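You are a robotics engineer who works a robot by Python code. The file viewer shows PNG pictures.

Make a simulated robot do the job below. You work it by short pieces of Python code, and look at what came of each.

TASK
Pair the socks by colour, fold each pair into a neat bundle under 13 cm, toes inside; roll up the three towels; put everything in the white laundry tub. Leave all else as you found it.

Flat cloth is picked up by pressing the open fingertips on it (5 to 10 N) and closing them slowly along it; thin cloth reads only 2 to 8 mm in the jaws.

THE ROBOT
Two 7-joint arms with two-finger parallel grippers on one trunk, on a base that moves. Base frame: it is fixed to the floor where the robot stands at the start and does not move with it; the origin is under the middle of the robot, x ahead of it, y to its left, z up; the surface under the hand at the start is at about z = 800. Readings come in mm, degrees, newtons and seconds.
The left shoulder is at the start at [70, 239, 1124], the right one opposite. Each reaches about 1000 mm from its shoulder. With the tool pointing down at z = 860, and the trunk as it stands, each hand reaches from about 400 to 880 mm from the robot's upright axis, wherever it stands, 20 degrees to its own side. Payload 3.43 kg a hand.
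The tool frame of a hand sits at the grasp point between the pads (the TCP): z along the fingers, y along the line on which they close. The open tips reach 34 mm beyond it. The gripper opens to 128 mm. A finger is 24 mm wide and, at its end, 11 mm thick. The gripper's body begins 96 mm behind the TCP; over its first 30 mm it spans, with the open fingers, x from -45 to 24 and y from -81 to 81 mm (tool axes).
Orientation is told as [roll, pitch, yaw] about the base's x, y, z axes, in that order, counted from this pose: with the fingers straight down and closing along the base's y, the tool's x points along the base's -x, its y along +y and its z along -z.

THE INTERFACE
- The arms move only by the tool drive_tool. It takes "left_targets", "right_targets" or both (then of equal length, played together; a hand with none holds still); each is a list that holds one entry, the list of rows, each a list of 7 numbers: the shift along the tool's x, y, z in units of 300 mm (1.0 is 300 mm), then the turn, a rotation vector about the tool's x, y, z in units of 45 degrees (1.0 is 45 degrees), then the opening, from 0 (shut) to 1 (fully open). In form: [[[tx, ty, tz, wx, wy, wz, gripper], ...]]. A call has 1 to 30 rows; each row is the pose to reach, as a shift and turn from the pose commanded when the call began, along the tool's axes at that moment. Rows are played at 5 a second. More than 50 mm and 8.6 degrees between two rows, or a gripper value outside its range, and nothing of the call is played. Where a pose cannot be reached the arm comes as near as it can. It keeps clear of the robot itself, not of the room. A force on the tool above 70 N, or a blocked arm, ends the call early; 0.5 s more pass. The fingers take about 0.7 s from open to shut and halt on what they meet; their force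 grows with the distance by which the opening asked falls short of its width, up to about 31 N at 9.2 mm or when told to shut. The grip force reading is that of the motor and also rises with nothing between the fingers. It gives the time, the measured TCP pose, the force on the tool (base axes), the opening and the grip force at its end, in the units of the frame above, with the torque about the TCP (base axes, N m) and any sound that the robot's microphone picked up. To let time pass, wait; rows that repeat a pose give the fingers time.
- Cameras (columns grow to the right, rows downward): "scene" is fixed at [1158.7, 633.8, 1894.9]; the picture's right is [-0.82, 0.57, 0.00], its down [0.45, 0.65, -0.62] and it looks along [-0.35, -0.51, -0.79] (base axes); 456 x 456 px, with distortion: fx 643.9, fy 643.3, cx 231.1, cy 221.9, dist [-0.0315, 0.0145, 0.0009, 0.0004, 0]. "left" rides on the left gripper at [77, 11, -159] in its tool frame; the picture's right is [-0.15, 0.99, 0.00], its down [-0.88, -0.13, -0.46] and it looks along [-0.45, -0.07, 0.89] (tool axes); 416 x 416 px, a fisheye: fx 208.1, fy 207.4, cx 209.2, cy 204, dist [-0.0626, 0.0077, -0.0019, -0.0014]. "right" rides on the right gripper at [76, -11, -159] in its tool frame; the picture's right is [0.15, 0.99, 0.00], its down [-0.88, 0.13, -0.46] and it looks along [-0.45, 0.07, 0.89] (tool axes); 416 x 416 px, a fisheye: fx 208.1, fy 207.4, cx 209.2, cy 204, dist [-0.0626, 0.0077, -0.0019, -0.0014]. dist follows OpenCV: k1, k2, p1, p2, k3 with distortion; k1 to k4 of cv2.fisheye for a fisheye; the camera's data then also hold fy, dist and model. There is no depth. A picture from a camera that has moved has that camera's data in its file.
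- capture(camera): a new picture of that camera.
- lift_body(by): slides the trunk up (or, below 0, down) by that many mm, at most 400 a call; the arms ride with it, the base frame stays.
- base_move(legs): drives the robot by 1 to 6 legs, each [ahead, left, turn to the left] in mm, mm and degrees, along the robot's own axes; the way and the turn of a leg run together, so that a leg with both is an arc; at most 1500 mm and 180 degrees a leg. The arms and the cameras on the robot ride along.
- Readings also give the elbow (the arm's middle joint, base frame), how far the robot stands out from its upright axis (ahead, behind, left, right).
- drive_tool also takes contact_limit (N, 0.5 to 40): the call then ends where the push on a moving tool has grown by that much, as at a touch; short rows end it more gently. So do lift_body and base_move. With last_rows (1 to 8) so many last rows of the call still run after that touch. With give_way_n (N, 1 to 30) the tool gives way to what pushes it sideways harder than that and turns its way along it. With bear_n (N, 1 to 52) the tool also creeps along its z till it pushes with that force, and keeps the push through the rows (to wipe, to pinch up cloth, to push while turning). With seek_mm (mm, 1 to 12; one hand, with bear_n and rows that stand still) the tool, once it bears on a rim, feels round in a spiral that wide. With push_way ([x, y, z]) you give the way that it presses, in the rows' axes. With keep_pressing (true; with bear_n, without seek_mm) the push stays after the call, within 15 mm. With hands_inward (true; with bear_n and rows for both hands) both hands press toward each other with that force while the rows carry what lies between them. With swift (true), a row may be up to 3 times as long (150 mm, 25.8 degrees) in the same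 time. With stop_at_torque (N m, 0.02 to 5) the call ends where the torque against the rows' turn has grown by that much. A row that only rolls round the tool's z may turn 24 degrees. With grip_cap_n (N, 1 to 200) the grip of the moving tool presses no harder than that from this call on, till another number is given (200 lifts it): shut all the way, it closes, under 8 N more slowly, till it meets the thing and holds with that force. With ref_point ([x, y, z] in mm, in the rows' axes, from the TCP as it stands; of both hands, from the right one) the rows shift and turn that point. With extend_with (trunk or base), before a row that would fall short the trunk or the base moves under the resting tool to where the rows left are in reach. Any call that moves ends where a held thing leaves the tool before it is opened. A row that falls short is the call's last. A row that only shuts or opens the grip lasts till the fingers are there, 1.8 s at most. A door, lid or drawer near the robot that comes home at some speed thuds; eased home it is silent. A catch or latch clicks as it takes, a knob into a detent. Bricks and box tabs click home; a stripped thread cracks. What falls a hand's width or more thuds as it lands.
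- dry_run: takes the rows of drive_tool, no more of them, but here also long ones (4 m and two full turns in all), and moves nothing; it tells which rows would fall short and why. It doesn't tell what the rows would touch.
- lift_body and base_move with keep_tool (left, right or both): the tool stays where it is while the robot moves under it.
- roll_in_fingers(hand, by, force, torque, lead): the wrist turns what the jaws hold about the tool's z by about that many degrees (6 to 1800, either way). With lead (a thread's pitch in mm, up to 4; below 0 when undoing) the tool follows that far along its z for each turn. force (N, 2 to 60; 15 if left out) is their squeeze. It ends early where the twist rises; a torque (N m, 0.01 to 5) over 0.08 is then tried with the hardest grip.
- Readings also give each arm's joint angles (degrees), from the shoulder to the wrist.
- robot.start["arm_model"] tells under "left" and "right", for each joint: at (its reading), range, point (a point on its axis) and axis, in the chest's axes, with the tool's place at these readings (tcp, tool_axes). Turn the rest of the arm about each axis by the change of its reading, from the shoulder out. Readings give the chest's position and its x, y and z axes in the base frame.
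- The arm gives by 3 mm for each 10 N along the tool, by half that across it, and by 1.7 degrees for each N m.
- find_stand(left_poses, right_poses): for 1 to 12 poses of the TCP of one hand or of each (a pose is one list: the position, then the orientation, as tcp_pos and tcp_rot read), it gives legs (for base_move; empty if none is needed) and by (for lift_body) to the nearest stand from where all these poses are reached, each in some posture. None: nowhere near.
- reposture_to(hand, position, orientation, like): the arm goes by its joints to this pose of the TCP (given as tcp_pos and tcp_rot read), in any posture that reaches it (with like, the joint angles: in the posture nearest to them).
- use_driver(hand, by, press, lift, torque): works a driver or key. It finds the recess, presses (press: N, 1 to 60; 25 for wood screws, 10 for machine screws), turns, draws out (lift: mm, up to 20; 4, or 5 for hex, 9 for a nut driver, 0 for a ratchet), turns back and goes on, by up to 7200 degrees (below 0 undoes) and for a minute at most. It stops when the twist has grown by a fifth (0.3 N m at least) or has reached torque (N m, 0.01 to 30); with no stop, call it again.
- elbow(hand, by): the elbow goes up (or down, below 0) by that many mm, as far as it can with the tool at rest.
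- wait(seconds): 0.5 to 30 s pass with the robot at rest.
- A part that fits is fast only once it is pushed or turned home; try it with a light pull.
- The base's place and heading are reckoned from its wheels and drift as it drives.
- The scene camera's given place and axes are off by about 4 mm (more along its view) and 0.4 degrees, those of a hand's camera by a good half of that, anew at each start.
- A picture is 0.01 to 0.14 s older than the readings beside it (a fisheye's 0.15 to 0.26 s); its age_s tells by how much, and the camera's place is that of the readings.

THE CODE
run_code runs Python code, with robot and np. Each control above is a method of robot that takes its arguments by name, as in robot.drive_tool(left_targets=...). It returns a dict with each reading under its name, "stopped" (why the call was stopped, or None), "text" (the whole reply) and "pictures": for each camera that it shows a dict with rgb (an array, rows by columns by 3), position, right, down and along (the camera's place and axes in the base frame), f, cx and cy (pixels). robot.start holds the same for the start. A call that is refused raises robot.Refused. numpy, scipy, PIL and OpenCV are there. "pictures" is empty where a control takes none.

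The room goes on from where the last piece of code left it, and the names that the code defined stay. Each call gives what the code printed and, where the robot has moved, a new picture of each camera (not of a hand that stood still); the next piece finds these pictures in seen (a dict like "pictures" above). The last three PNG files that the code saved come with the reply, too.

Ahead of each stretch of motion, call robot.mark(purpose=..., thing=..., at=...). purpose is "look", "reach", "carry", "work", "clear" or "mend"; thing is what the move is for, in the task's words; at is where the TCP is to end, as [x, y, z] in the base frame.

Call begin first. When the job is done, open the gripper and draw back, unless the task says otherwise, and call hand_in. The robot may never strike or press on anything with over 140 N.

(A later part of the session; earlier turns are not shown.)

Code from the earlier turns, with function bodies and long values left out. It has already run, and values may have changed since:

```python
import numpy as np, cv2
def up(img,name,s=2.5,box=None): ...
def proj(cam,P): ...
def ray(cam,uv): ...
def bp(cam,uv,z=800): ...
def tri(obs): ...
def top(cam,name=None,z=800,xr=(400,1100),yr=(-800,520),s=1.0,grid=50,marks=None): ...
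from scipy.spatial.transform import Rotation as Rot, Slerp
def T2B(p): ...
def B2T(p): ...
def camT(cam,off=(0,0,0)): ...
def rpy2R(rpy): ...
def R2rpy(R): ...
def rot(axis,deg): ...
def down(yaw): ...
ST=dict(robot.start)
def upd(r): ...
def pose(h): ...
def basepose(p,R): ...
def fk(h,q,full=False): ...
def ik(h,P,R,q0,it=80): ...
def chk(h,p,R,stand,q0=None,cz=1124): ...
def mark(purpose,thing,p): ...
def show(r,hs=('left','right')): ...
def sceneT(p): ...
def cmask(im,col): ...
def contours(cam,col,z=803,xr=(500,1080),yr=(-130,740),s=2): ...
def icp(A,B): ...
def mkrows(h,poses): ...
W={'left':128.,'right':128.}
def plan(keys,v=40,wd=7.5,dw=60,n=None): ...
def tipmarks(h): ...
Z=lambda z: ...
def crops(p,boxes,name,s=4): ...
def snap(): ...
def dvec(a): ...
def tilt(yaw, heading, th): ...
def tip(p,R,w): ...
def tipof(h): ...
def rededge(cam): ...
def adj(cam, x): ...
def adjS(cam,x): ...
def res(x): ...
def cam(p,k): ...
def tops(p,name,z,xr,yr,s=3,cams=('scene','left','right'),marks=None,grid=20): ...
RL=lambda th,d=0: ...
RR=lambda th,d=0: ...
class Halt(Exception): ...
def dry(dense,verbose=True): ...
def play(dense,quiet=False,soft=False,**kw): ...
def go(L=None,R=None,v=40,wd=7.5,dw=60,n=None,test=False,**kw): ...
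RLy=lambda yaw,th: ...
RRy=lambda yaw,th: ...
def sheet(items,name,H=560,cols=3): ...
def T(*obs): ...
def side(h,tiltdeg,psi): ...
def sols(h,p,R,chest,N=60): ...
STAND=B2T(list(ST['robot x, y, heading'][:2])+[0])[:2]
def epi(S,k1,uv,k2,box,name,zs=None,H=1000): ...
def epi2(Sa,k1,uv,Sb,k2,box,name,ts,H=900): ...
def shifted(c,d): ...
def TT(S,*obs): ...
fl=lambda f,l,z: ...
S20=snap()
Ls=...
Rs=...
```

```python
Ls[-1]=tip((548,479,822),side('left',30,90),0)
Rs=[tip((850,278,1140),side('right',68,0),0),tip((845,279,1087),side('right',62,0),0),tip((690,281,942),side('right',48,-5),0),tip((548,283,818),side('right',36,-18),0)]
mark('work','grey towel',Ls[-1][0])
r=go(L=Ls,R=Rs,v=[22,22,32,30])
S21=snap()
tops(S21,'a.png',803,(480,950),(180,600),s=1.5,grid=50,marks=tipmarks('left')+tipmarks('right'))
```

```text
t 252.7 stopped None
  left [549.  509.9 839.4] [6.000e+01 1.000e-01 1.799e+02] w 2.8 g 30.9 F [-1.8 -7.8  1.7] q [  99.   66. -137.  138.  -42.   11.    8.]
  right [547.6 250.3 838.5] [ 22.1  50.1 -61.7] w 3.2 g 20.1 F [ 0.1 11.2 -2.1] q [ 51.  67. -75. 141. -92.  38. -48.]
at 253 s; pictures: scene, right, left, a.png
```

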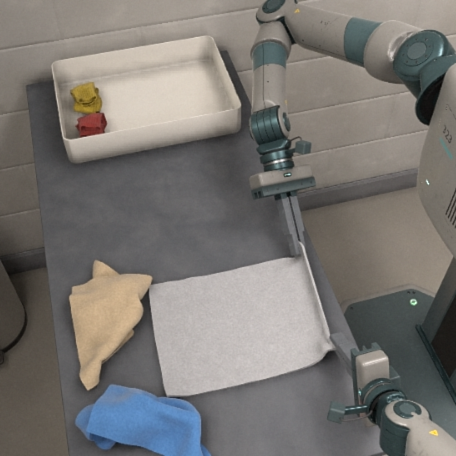

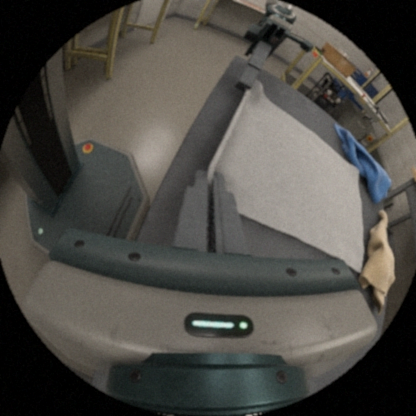

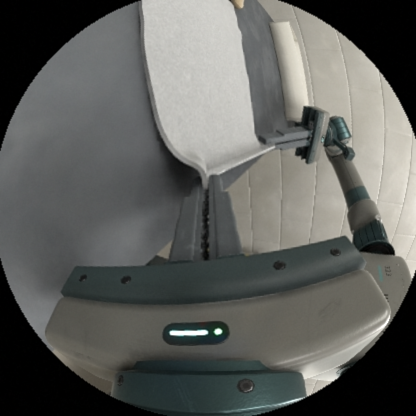

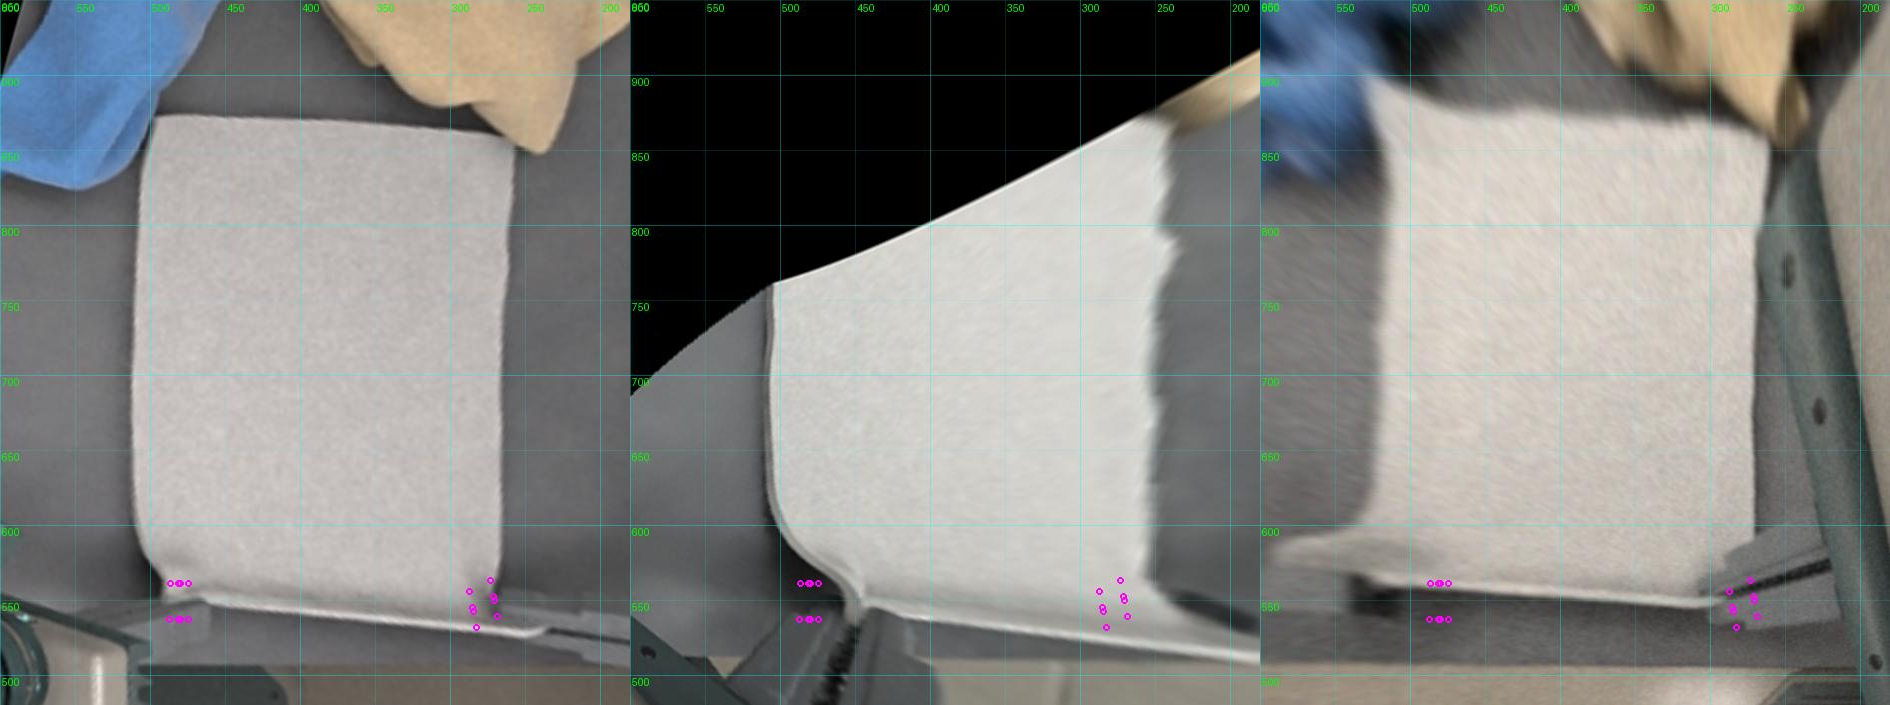

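```python
import re
def spin_test(h,p,t,ps0,ps1,t0=None,yaw=0):
    # dry run: go to p at ps0, then spin to ps1 in 20 deg steps
    s=1 if h=='left' else -1
    pss=np.arange(ps0,ps1+1,20 if ps1>ps0 else -20)
    dense=[tip(p,rot('z',s*yaw)@side(h,t,a),0) for a in pss][:30]
    r=robot.dry_run(**{h+'_targets':[mkrows_long(h,dense)]})
    return r['text'],pss
```

```text
at 253 s; pictures: none, as the robot has not moved
```

```python
def spin_test(h,p,t,ps0,ps1,yaw=0):
    s=1 if h=='left' else -1
    pss=np.linspace(ps0,ps1,int(abs(ps1-ps0)/20)+1)
    dense=[tip(p,rot('z',s*yaw)@side(h,t,a),0) for a in pss][:30]
    r=robot.dry_run(**{h+'_targets':[mkrows(h,dense)]})
    m=re.search(r'rows? (\d+)',r['text'])
    print(h,p,t,yaw,'->','ok to',pss[len(dense)-1] if 'every row' in r['text'] else (pss[int(m.group(1))-1],r['text'][:200]))
for U,z,t in[(560,900,10),(560,860,25),(600,910,5),(650,910,0)]:
    spin_test('left',(U,479,z),t,100,680)
    spin_test('right',(U,283,z),t,0,580)
```

```text
left (560, 479, 900) 10 0 -> ok to 680.0
right (560, 283, 900) 10 0 -> ok to (np.float64(180.0), 'right hand would fall short: row 10, 11, 12, 28, 29, 30 (row 10: joint 4 at its end (1 is at the shoulder); short by 2.0 mm and 137.0 degrees; another posture of the arm reaches the last pose; with ex')
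left (560, 479, 860) 25 0 -> ok to 680.0
right (560, 283, 860) 25 0 -> ok to (np.float64(180.0), 'right hand would fall short: row 10, 11, 12, 28, 29, 30 (row 10: joint 7 at its end (1 is at the shoulder); short by 2.0 mm and 42.0 degrees; another posture of the arm reaches the last pose; with ext')
left (600, 479, 910) 5 0 -> ok to 680.0
right (600, 283, 910) 5 0 -> ok to (np.float64(180.0), 'right hand would fall short: row 10, 11, 12, 13, 28, 29, 30 (row 10: joint 7 at its end (1 is at the shoulder); short by 0.0 mm and 48.0 degrees; another posture of the arm reaches the last pose; with')
left (650, 479, 910) 0 0 -> ok to 680.0
right (650, 283, 910) 0 0 -> ok to (np.float64(180.0), 'right hand would fall short: row 10, 11, 12, 13, 28, 29, 30 (row 10: joint 7 at its end (1 is at the shoulder); short by 0.0 mm and 52.0 degrees; another posture of the arm reaches the last pose; with')
at 253 s; pictures: scene
```

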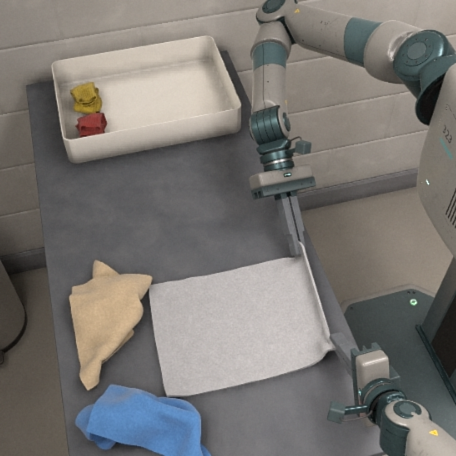

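```python
def mkrows(h,poses):
    p0,Rs=pose(h); rows=[]; prev=np.zeros(3)
    for p,R,w in poses:
        rv=np.degrees(Rot.from_matrix(Rs.T@R).as_rotvec()); a=np.linalg.norm(rv)
        if a>1e-6:
            c=[rv/a*(a+360*k) for k in(-2,-1,0,1)]; rv=min(c,key=lambda x:np.linalg.norm(x-prev))
        prev=rv
        rows.append([float(x) for x in np.r_[Rs.T@(np.array(p)-p0)/300,rv/45,np.clip(w/128,0,1)]])
    return rows
def spin_test(h,p,t,ps0,ps1,yaw=0):
    s=1 if h=='left' else -1
    pss=np.linspace(ps0,ps1,int(abs(ps1-ps0)/15)+1)
    dense=[tip(p,rot('z',s*yaw)@side(h,t,a),0) for a in pss][:30]
    try: r=robot.dry_run(**{h+'_targets':[mkrows(h,dense)]})
    except Exception as e: print('refused',e); return
    m=re.search(r'rows? (\d+)',r['text'])
    print(h,p,t,yaw,'->','ok to',pss[len(dense)-1] if 'every row' in r['text'] else (pss[int(m.group(1))-1],r['text'][:160]))
for U,z,t in[(560,900,10),(560,860,25),(600,910,5),(650,910,0)]:
    spin_test('left',(U,479,z),t,100,430)
    spin_test('right',(U,283,z),t,0,330)
```

```text
left (560, 479, 900) 10 0 -> ok to (np.float64(325.0), 'left hand would fall short: row 16, 17, 18, 19, 20, 21, 22, 23 (row 16: joint 3, 7 at its end (1 is at the shoulder); short by 1.0 mm and 3.0 degrees; another p')
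right (560, 283, 900) 10 0 -> ok to 330.0
left (560, 479, 860) 25 0 -> ok to (np.float64(310.0), 'left hand would fall short: row 15, 16, 17, 18, 19, 20, 21, 22, 23 (row 15: joint 3, 7 at its end (1 is at the shoulder); short by 2.0 mm and 12.0 degrees; anot')
right (560, 283, 860) 25 0 -> ok to (np.float64(330.0), 'right hand would fall short: row 23 (row 23: joint 3, 7 at its end (1 is at the shoulder); short by 3.0 mm and 20.0 degrees; another posture of the arm reaches ')
left (600, 479, 910) 5 0 -> ok to (np.float64(340.0), 'left hand would fall short: row 17, 18, 19, 20, 21, 22, 23 (row 17: joint 3, 7 at its end (1 is at the shoulder); short by 1.0 mm and 15.0 degrees; another post')
right (600, 283, 910) 5 0 -> ok to 330.0
left (650, 479, 910) 0 0 -> ok to (np.float64(340.0), 'left hand would fall short: row 17, 18, 19, 20, 21, 22, 23 (row 17: joint 3, 7 at its end (1 is at the shoulder); short by 2.0 mm and 11.0 degrees; another post')
right (650, 283, 910) 0 0 -> ok to 330.0
at 253 s; pictures: scene
```

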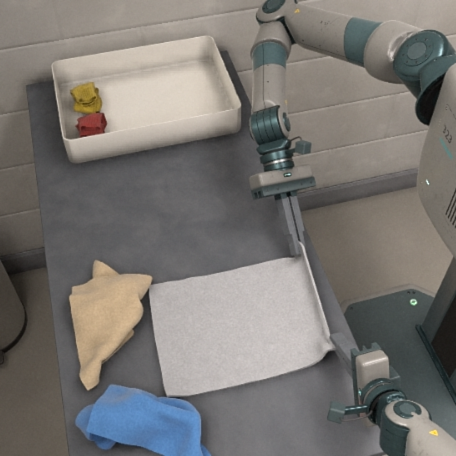

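```python
def back(h,d,w=None):
    p,R=pose(h); return (p-d*R[:,2],R,w)
L1=[back('left',0,18),back('left',52,18),tip((552,480,855),side('left',20,0),50)]
R1=[back('right',0,22),back('right',48,22),tip((552,298,855),side('right',20,0),50)]
mark('clear','grey towel',L1[1][0])
go(L=L1[:2],R=R1[:2],n=[2,3],v=25,quiet=True)
mark('reach','grey towel',L1[2][0])
go(L=L1[2:],R=R1[2:],wd=8.2)
S22=snap()
tops(S22,'a.png',803,(480,900),(200,580),s=1.7,grid=20,marks=tipmarks('left')+tipmarks('right'))
```

```text
t 259.4 stopped None
  left [552.7 512.2 867.8] [ 0.5 69.7 90.9] w 50.6 g 0.3 F [-1.3  3.7  0. ] q [ 65.  74. -96. 135. -42.  23. -83.]
  right [551.2 265.5 866.2] [ -0.3  70.4 -89.9] w 50.2 g 0.1 F [-1.5  0.2 -1.5] q [ 44.  68. -72. 137. -64.  27. -60.]
at 259 s; pictures: scene, right, left, a.png
```

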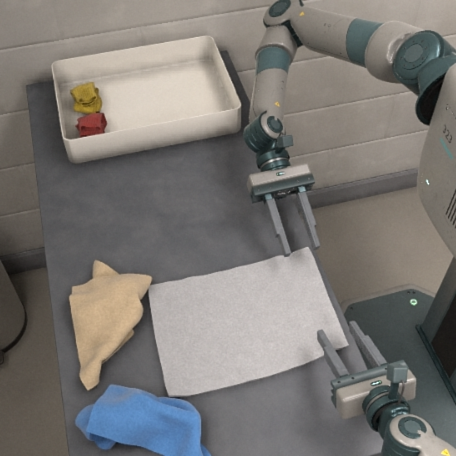

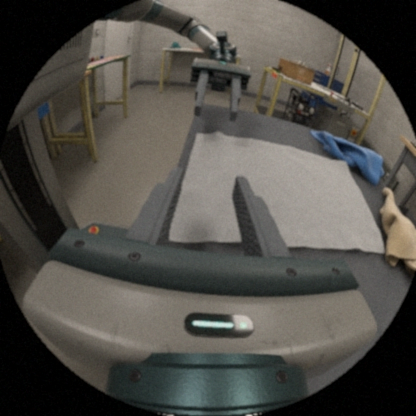

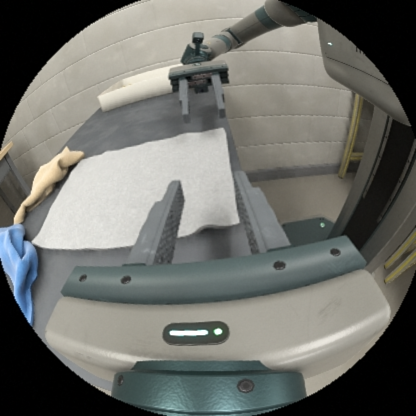

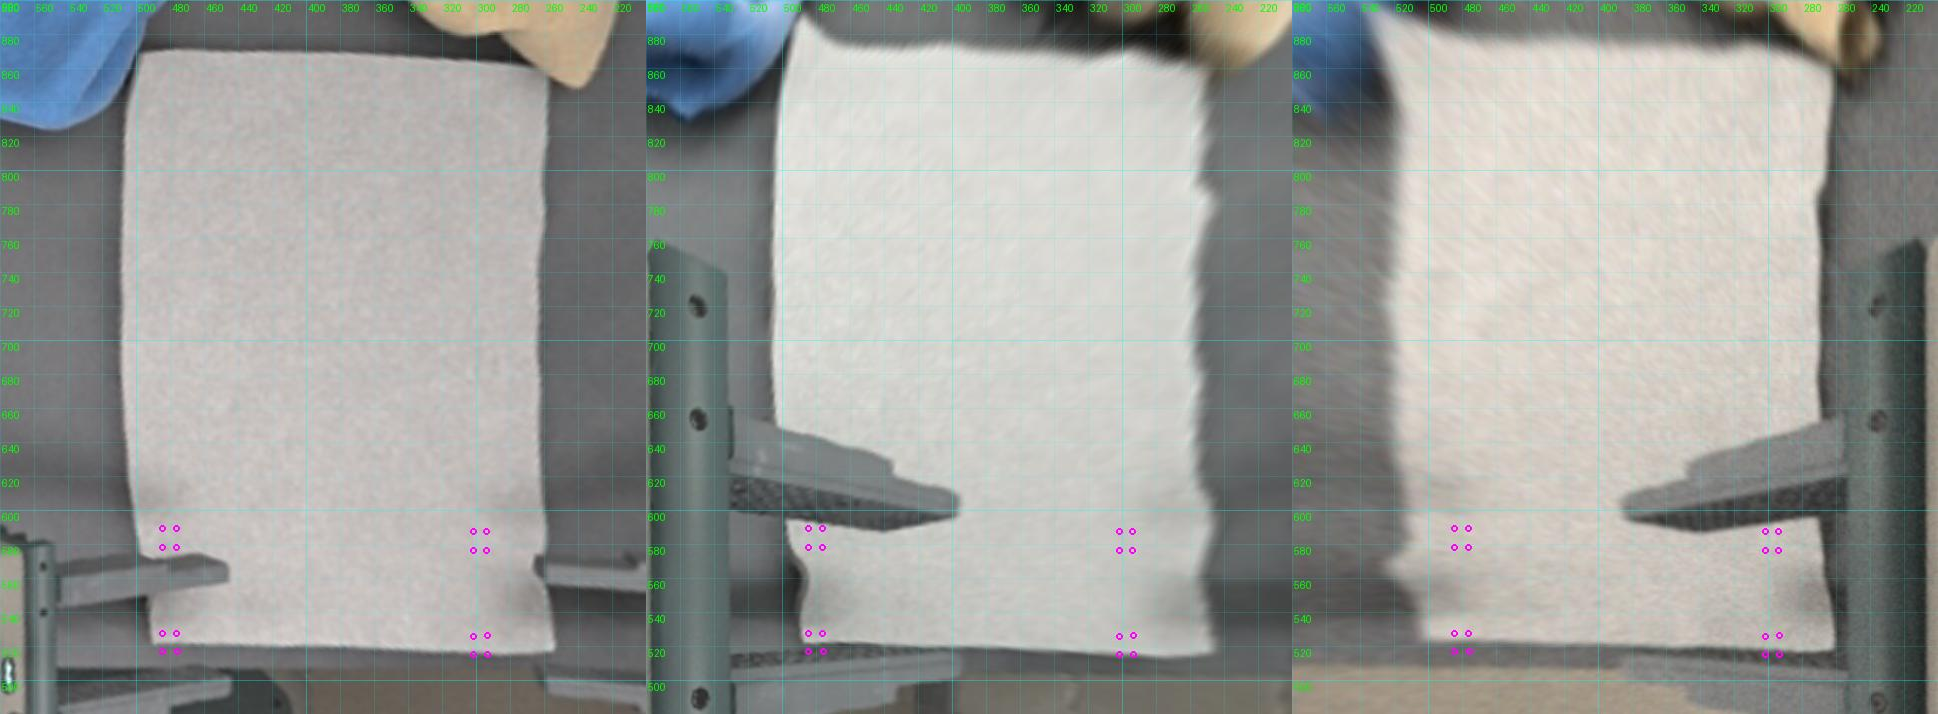

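```python
def wpinch(thing,UL,VL,UR,VR,w=46,t=20,ps=-2.5,N=6):
    # UL/UR: U of the front finger's inner face
    Rl_,Rr_=side('left',t,ps),side('right',t,ps)
    L=[tip((UL-w/2,VL,817),Rl_,w)];R=[tip((UR-w/2,VR,817),Rr_,w)]
    mark('reach',thing,L[0][0]); go(L=L,R=R,v=18,quiet=True)
    mark('work',thing,L[0][0])
    def ks(U,V,Rh): return [tip((U-w/2,V,817),Rh,w),tip((U-8,V,817),Rh,15),tip((U-3,V,817),Rh,0),tip((U-3,V,817),Rh,0)]
    c,s=np.cos(np.radians(t)),np.sin(np.radians(t))
    return go(L=ks(UL,VL,Rl_),R=ks(UR,VR,Rr_),n=[6,6,1,3],bear_n=N,push_way=[-c,0,s])
r=wpinch('grey towel',560,452,556,302)
S23=snap()
sheet([(S23,'scene',(250,220,400,380)),(S23,'left',(120,90,300,270)),(S23,'right',(120,90,300,270))],'a.png',H=660)
```

```text
t 269.0 stopped None
  left [556.2 483.4 825.5] [-6.5 70.1 83.1] w 7.0 g 9.8 F [-2.6  2.3  5.2] q [ 59.  68. -96. 132. -45.  19. -87.]
  right [551.8 270.4 825.1] [  7.6  70.4 -81.9] w 7.6 g 6.6 F [-4.   1.5  6.3] q [ 38.  65. -72. 133. -65.  26. -69.]
at 269 s; pictures: scene, right, left, a.png
```

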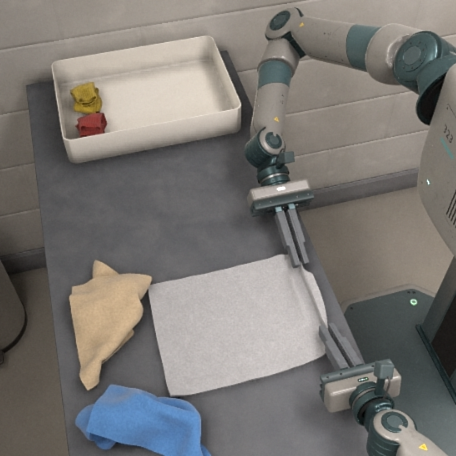

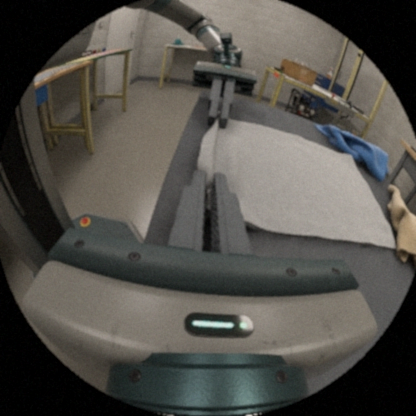

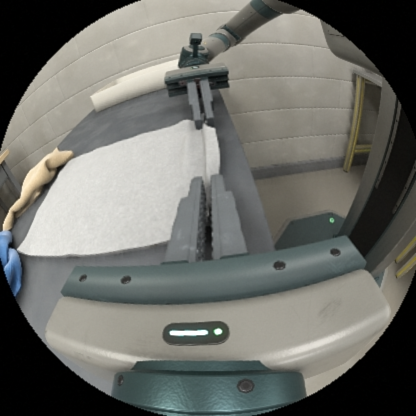

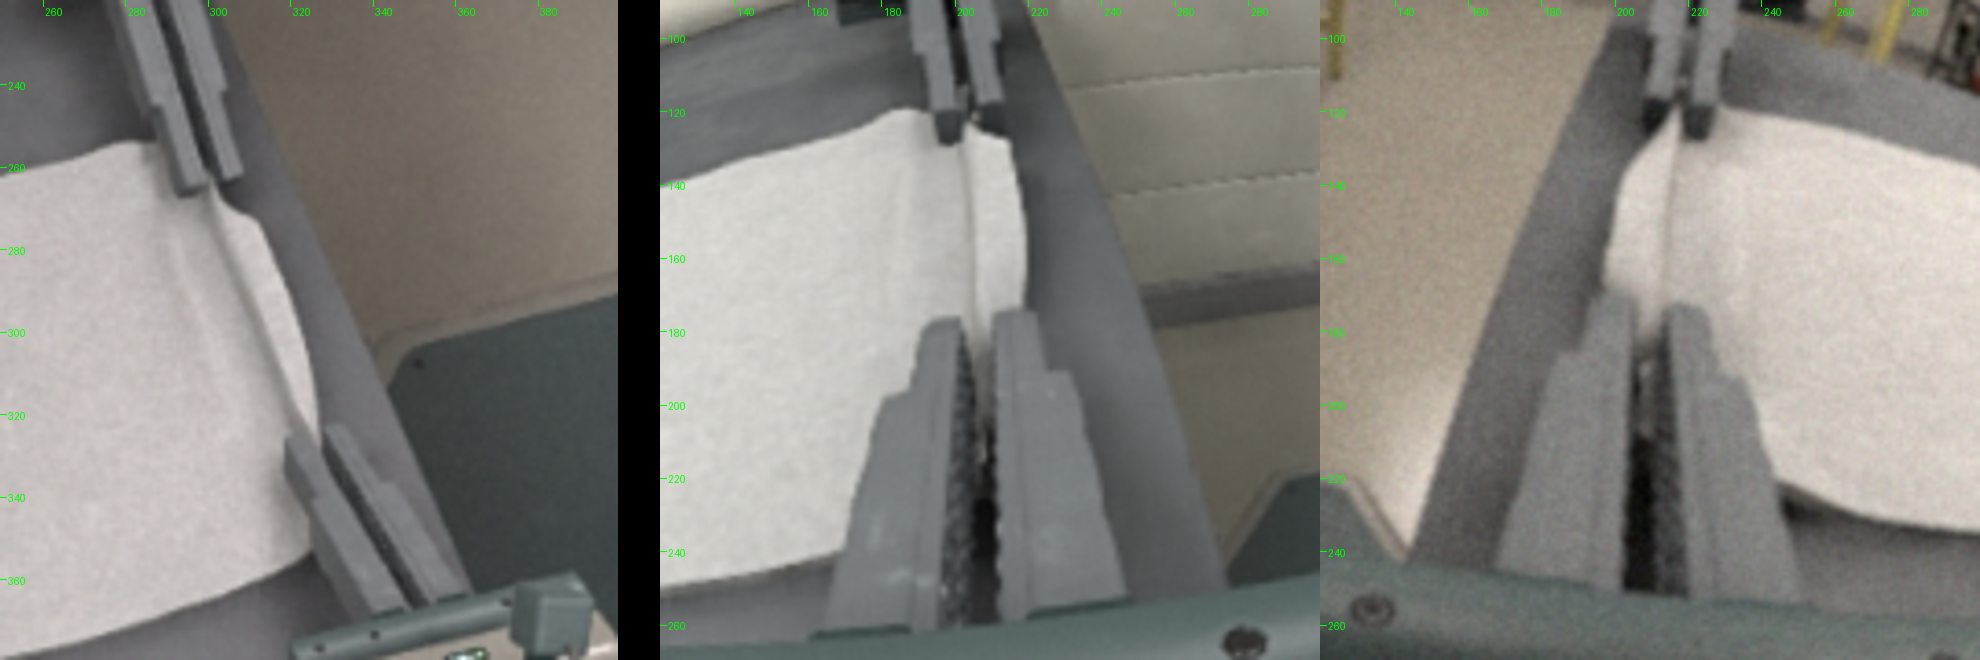

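```python
r=robot.capture(camera='scene'); print(r['text'][:1500])
print(tipof('left'),tipof('right'))
```

```text
taken
[556.21903782 451.40216465 814.00148759] [551.77806026 302.50677141 813.7948365 ]
at 269 s; pictures: none, as the robot has not moved
```

```python
L=[(None,None,0),tip((590,452,860),side('left',13,0),0),tip((660,455,905),side('left',5,0),0)]
R=[(None,None,0),tip((586,301,860),side('right',13,0),0),tip((656,299,905),side('right',5,0),0)]
mark('work','grey towel',L[-1][0])
r=go(L=L,R=R,n=[2,3,3],v=28)
S24=snap()
sheet([(S24,'scene',(170,170,400,400)),(S24,'left',(100,70,320,290)),(S24,'right',(100,70,320,290))],'a.png',H=660)
```

```text
t 271.3 stopped None
  left [660.4 488.2 906.6] [ 0.2 84.6 90.2] w 5.6 g 4.6 F [-0.4  0.9 -0.9] q [ 53.  63. -76. 118. -20.  35. -98.]
  right [656.3 264.9 906.3] [ -2.2  84.5 -92.3] w 7.2 g 6.2 F [-1.5  3.3 -1.8] q [ 37.  58. -54. 119. -39.  39. -80.]
at 272 s; pictures: scene, right, left, a.png
```

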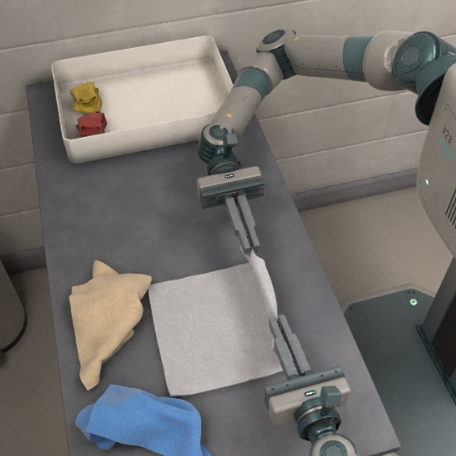

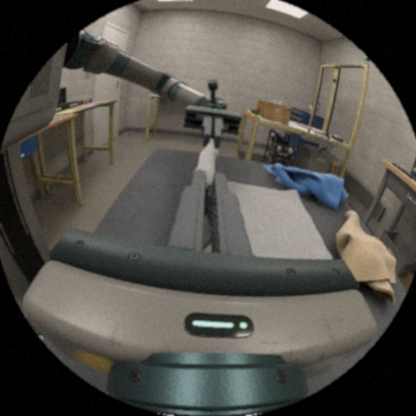

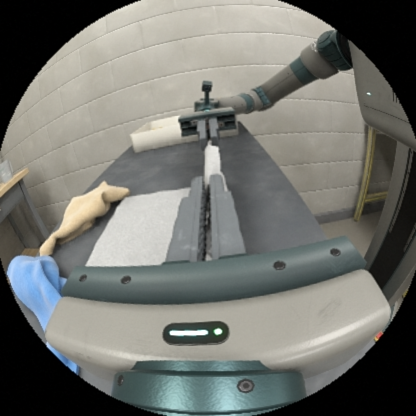

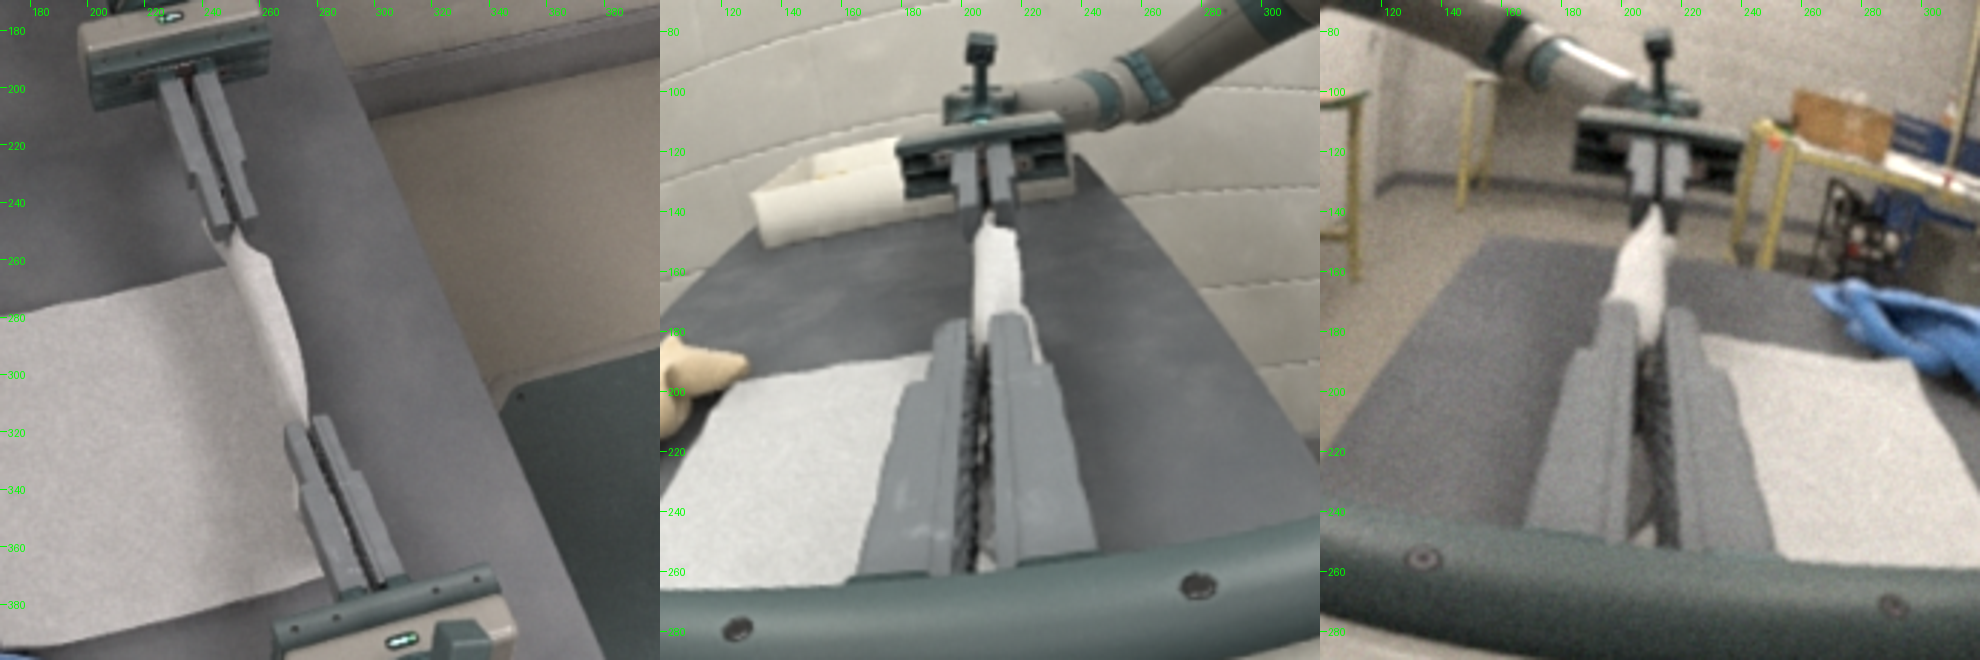

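```python
print({k:np.round(B2T(ST[k])) for k in ST if 'elbow' in k})
def spin(deg,step=18,wL=None,wR=None,test=False):
    N=int(np.ceil(abs(deg)/step))+1
    # eased profile
    inc=np.ones(N); inc[0]=inc[-1]=0.5; a=np.cumsum(inc)/inc.sum()*deg
    rows={}
    for h,s,w in(('left',-1,wL),('right',1,wR)):
        w=W[h] if w is None else w
        rows[h+'_targets']=[[[0,0,0,0,0,float(s*x/45),float(np.interp(i+1,[0,N],[W[h],w])/128)] for i,x in enumerate(a)]]
    t=robot.dry_run(**rows)['text']
    if test or 'every row is in reach' not in t:
        print(t[:600])
        if not test: raise Halt('dry')
        return
    r=upd(robot.drive_tool(**rows))
    for h,w in(('left',wL),('right',wR)):
        if w is not None: W[h]=w
    show(r); print({k:np.round(B2T(ST[k])) for k in ST if 'elbow' in k})
    if r['stopped']: raise Halt(r['stopped'])
    return r
# check sign: +psi = -z for left, +z for right
for h,s in(('left',-1),('right',1)): print(np.abs(side(h,5,0)@rot('z',s*40)-side(h,5,40)).max())
spin(300,test=True)
```

```text
{'left_elbow': array([442., 975., 995.]), 'right_elbow': array([ 423., -217.,  935.])}
0.0
0.0
every row is in reach
at 272 s; pictures: scene
```

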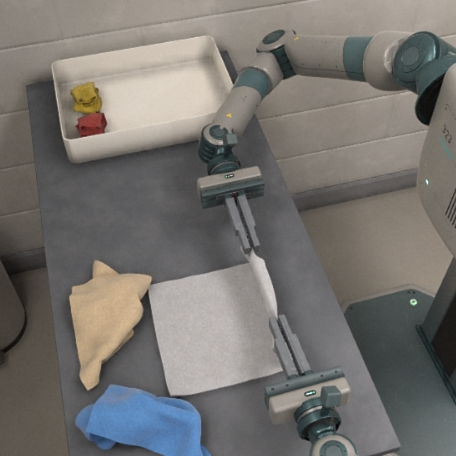

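```python
mark('work','grey towel',pose('right')[0])
r=upd(robot.elbow(hand='right',by=130)); show(r); print({k:np.round(B2T(ST[k])) for k in ST if 'elbow' in k})
assert B2T(ST['right_elbow'])[2]>1000
r=spin(300)
S25=snap()
sheet([(S25,'scene',(170,170,400,400)),(S25,'left',(100,70,320,290)),(S25,'right',(100,70,320,290))],'a.png',H=660)
```

```text
t 273.7 stopped None
  left [660.7 488.3 906. ] [ 0.5 84.6 90.6] w 5.6 g 4.6 F [-0.6  1.  -1. ] q [ 53.  63. -76. 118. -20.  35. -98.]
  right [657.2 265.2 905.8] [ -2.7  84.6 -92.8] w 7.2 g 6.0 F [-1.   3.5 -1.5] q [  77.   61. -107.  119.    6.   31. -123.]
{'left_elbow': array([442., 976., 995.]), 'right_elbow': array([ 482., -230., 1062.])}
t 278.3 stopped None
  left [660.7 488.8 905.6] [-84.1  29.8   2.8] w 3.2 g 31.2 F [-0.6  2.2 -0.6] q [  97.   56. -134.  117.   30.   38.  154.]
  right [657.1 264.5 905.7] [83.7 29.8 -3.5] w 3.2 g 31.2 F [-1.4  2.2 -1.9] q [  96.   56. -134.  119.   33.   36.  152.]
{'left_elbow': array([ 516.,  953., 1131.]), 'right_elbow': array([ 520., -209., 1130.])}
at 278 s; pictures: scene, right, left, a.png
```

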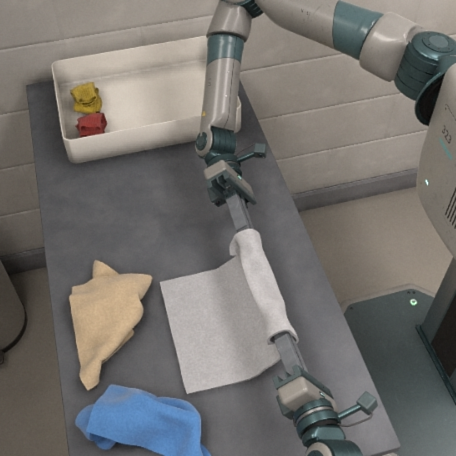

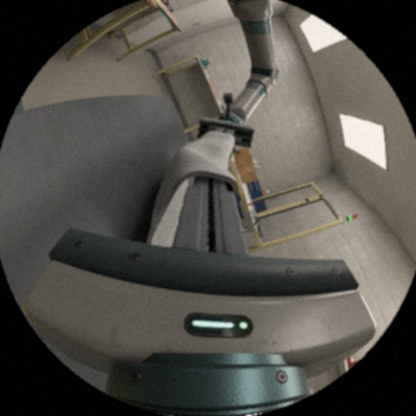

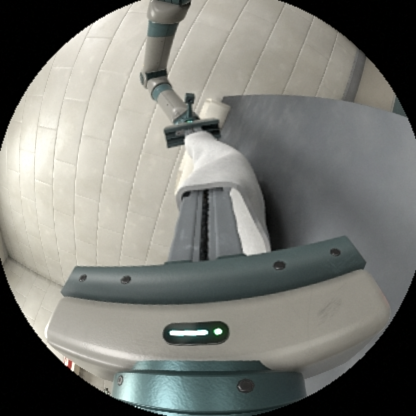

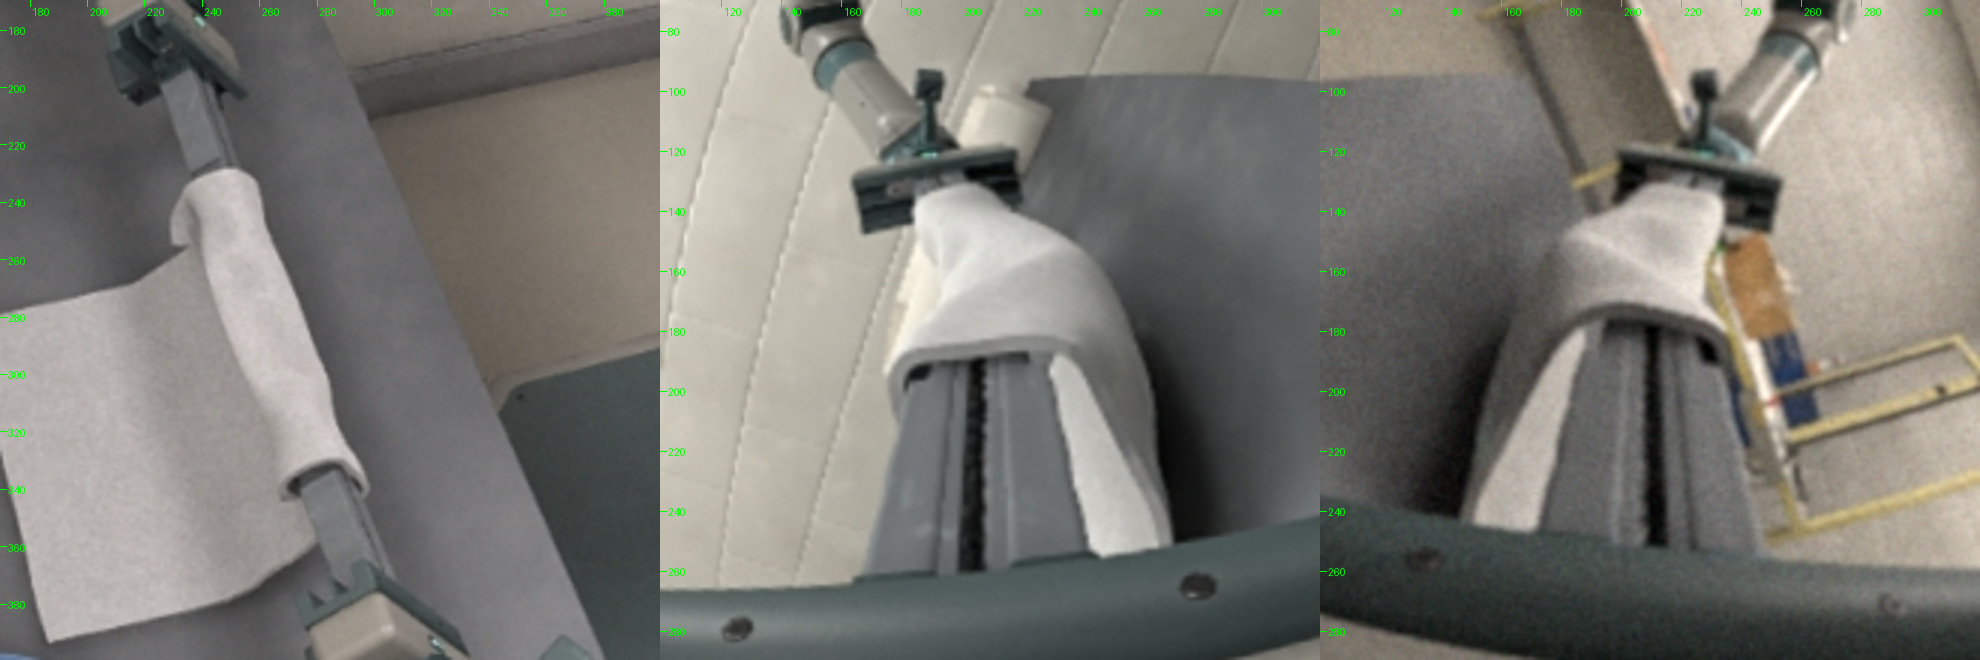

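```python
tops(S25,'a.png',803,(500,900),(180,580),s=1.7,grid=20,cams=('scene',))
tops(S25,'b.png',915,(560,760),(180,580),s=2.5,grid=20,cams=('scene',),marks=tipmarks('left')+tipmarks('right'))
```

```text
at 278 s; pictures: a.png, b.png
```

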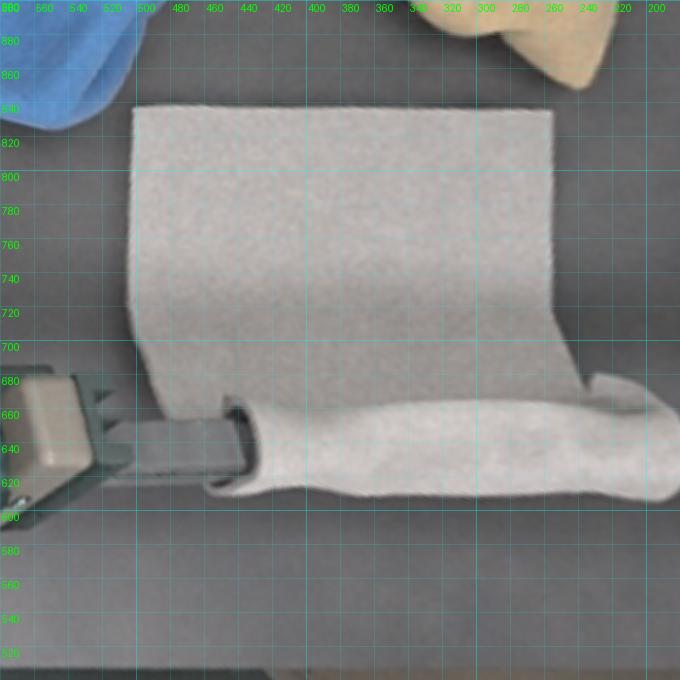

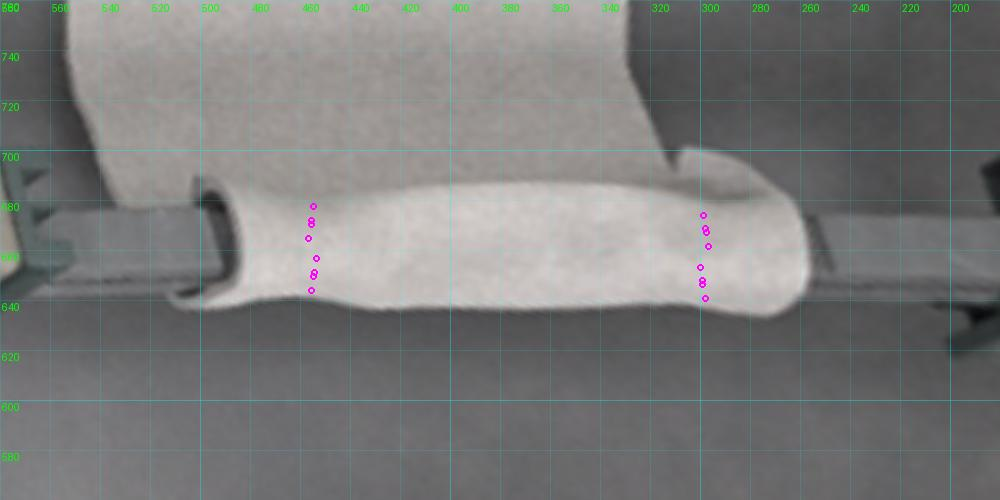

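```python
L=[tip((632,452,858),side('left',19,300),0),tip((610,449,824),side('left',29,300),0)]
R=[tip((630,302,858),side('right',19,300),0),tip((609,305,824),side('right',29,300),0)]
mark('work','grey towel',L[-1][0])
r=go(L=L,R=R,v=22)
S26=snap()
L=[back('left',0,13),back('left',70,13)];R=[back('right',0,13),back('right',70,13)]
mark('clear','grey towel',L[-1][0])
r=go(L=L,R=R,n=[2,5],v=20)
S27=snap()
sheet([(S26,'scene',(170,190,400,420)),(S27,'scene',(170,190,400,420)),(S27,'left',(100,70,320,290))],'a.png',H=660)
tops(S27,'b.png',815,(540,860),(200,560),s=1.7,grid=20)
```

```text
t 279.7 stopped None
  left [610.1 479.2 840.5] [-57.5  26.1  15.8] w 3.2 g 30.8 F [-0.2  2.3  0.7] q [ 106.   52. -145.  130.   26.   12.  157.]
  right [609.2 275.2 840.7] [ 57.2  26.1 -15.7] w 3.0 g 30.9 F [-0.6  0.9 -1.2] q [ 104.   50. -143.  130.   30.   10.  154.]
7 rows; left hand would fall short: row 6, 7 (row 6: joint 3, 7 at its end (1 is at the shoulder); short by 15.0 mm and 0.0 degrees; another posture of the arm reaches the last pose; with extend_with the robot looks for a place from which the rows are in reach)
right hand would fall short: row 6, 7 (row 6: joint 3, 7 at its end (1 is at the shoulder); short by 5.0 mm and 0.0 degrees; another posture of the arm reaches the last pose; with extend_with the robot looks for a place from which the rows are in reach)
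Traceback (most recent call last):
  File "code108", line 8, in <module>
    r=go(L=L,R=R,n=[2,5],v=20)
  File "code44", line 30, in go
    if not dry(d,False): raise Halt('dry run')
                         ^^^^^^^^^^^^^^^^^^^^^
Halt: dry run
at 280 s; pictures: scene, right, left
```

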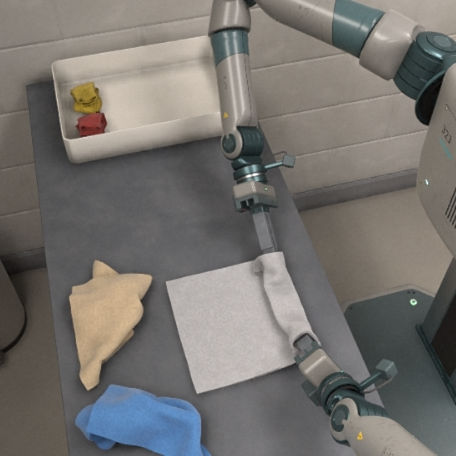

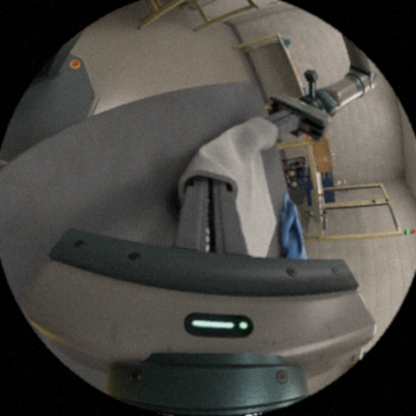

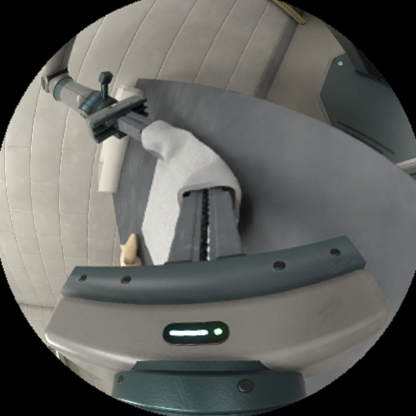

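```python
def wd_keys(U,VL,VR,t1,ps1,h1,d=60,w=13):
    L=[back('left',0,w),back('left',25,w),tip((U,VL+d,800+h1),side('left',t1,ps1),w)]
    R=[back('right',0,w),back('right',25,w),tip((U,VR-d,800+h1),side('right',t1,ps1),w)]
    return L,R
for t1,ps1,h1 in[(20,300,52),(20,290,52),(22,285,50)]:
    L,R=wd_keys(610,449,305,t1,ps1,h1,64); print(t1,ps1,h1); go(L=L,R=R,n=[2,2,3],v=20,test=True)
```

```text
20 300 52
7 rows; every row is in reach
20 290 52
7 rows; every row is in reach
22 285 50
7 rows; every row is in reach
at 280 s; pictures: scene
```

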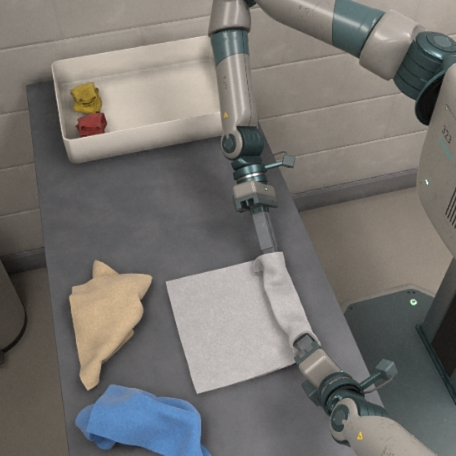

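```python
L,R=wd_keys(610,449,305,21,297,52,66)
mark('clear','grey towel',L[-1][0])
r=go(L=L,R=R,n=[2,2,3],v=20)
S27=snap()
sheet([(S27,'scene',(170,190,400,420)),(S27,'left',(100,70,320,290)),(S27,'right',(100,70,320,290))],'a.png',H=660)
tops(S27,'b.png',815,(540,860),(200,560),s=1.7,grid=20)
```

```text
t 281.9 stopped None
  left [610.3 546.6 864.3] [-66.5  25.   10.3] w 12.6 g 0.2 F [-0.5  2.4  0.1] q [ 108.   64. -147.  125.    9.   28.  166.]
  right [609.5 207.7 863.6] [ 66.7  25.4 -10.2] w 12.6 g 0.0 F [-1.2  1.7 -2.7] q [ 108.   62. -147.  125.   13.   27.  162.]
at 282 s; pictures: scene, right, left, a.png, b.png
```

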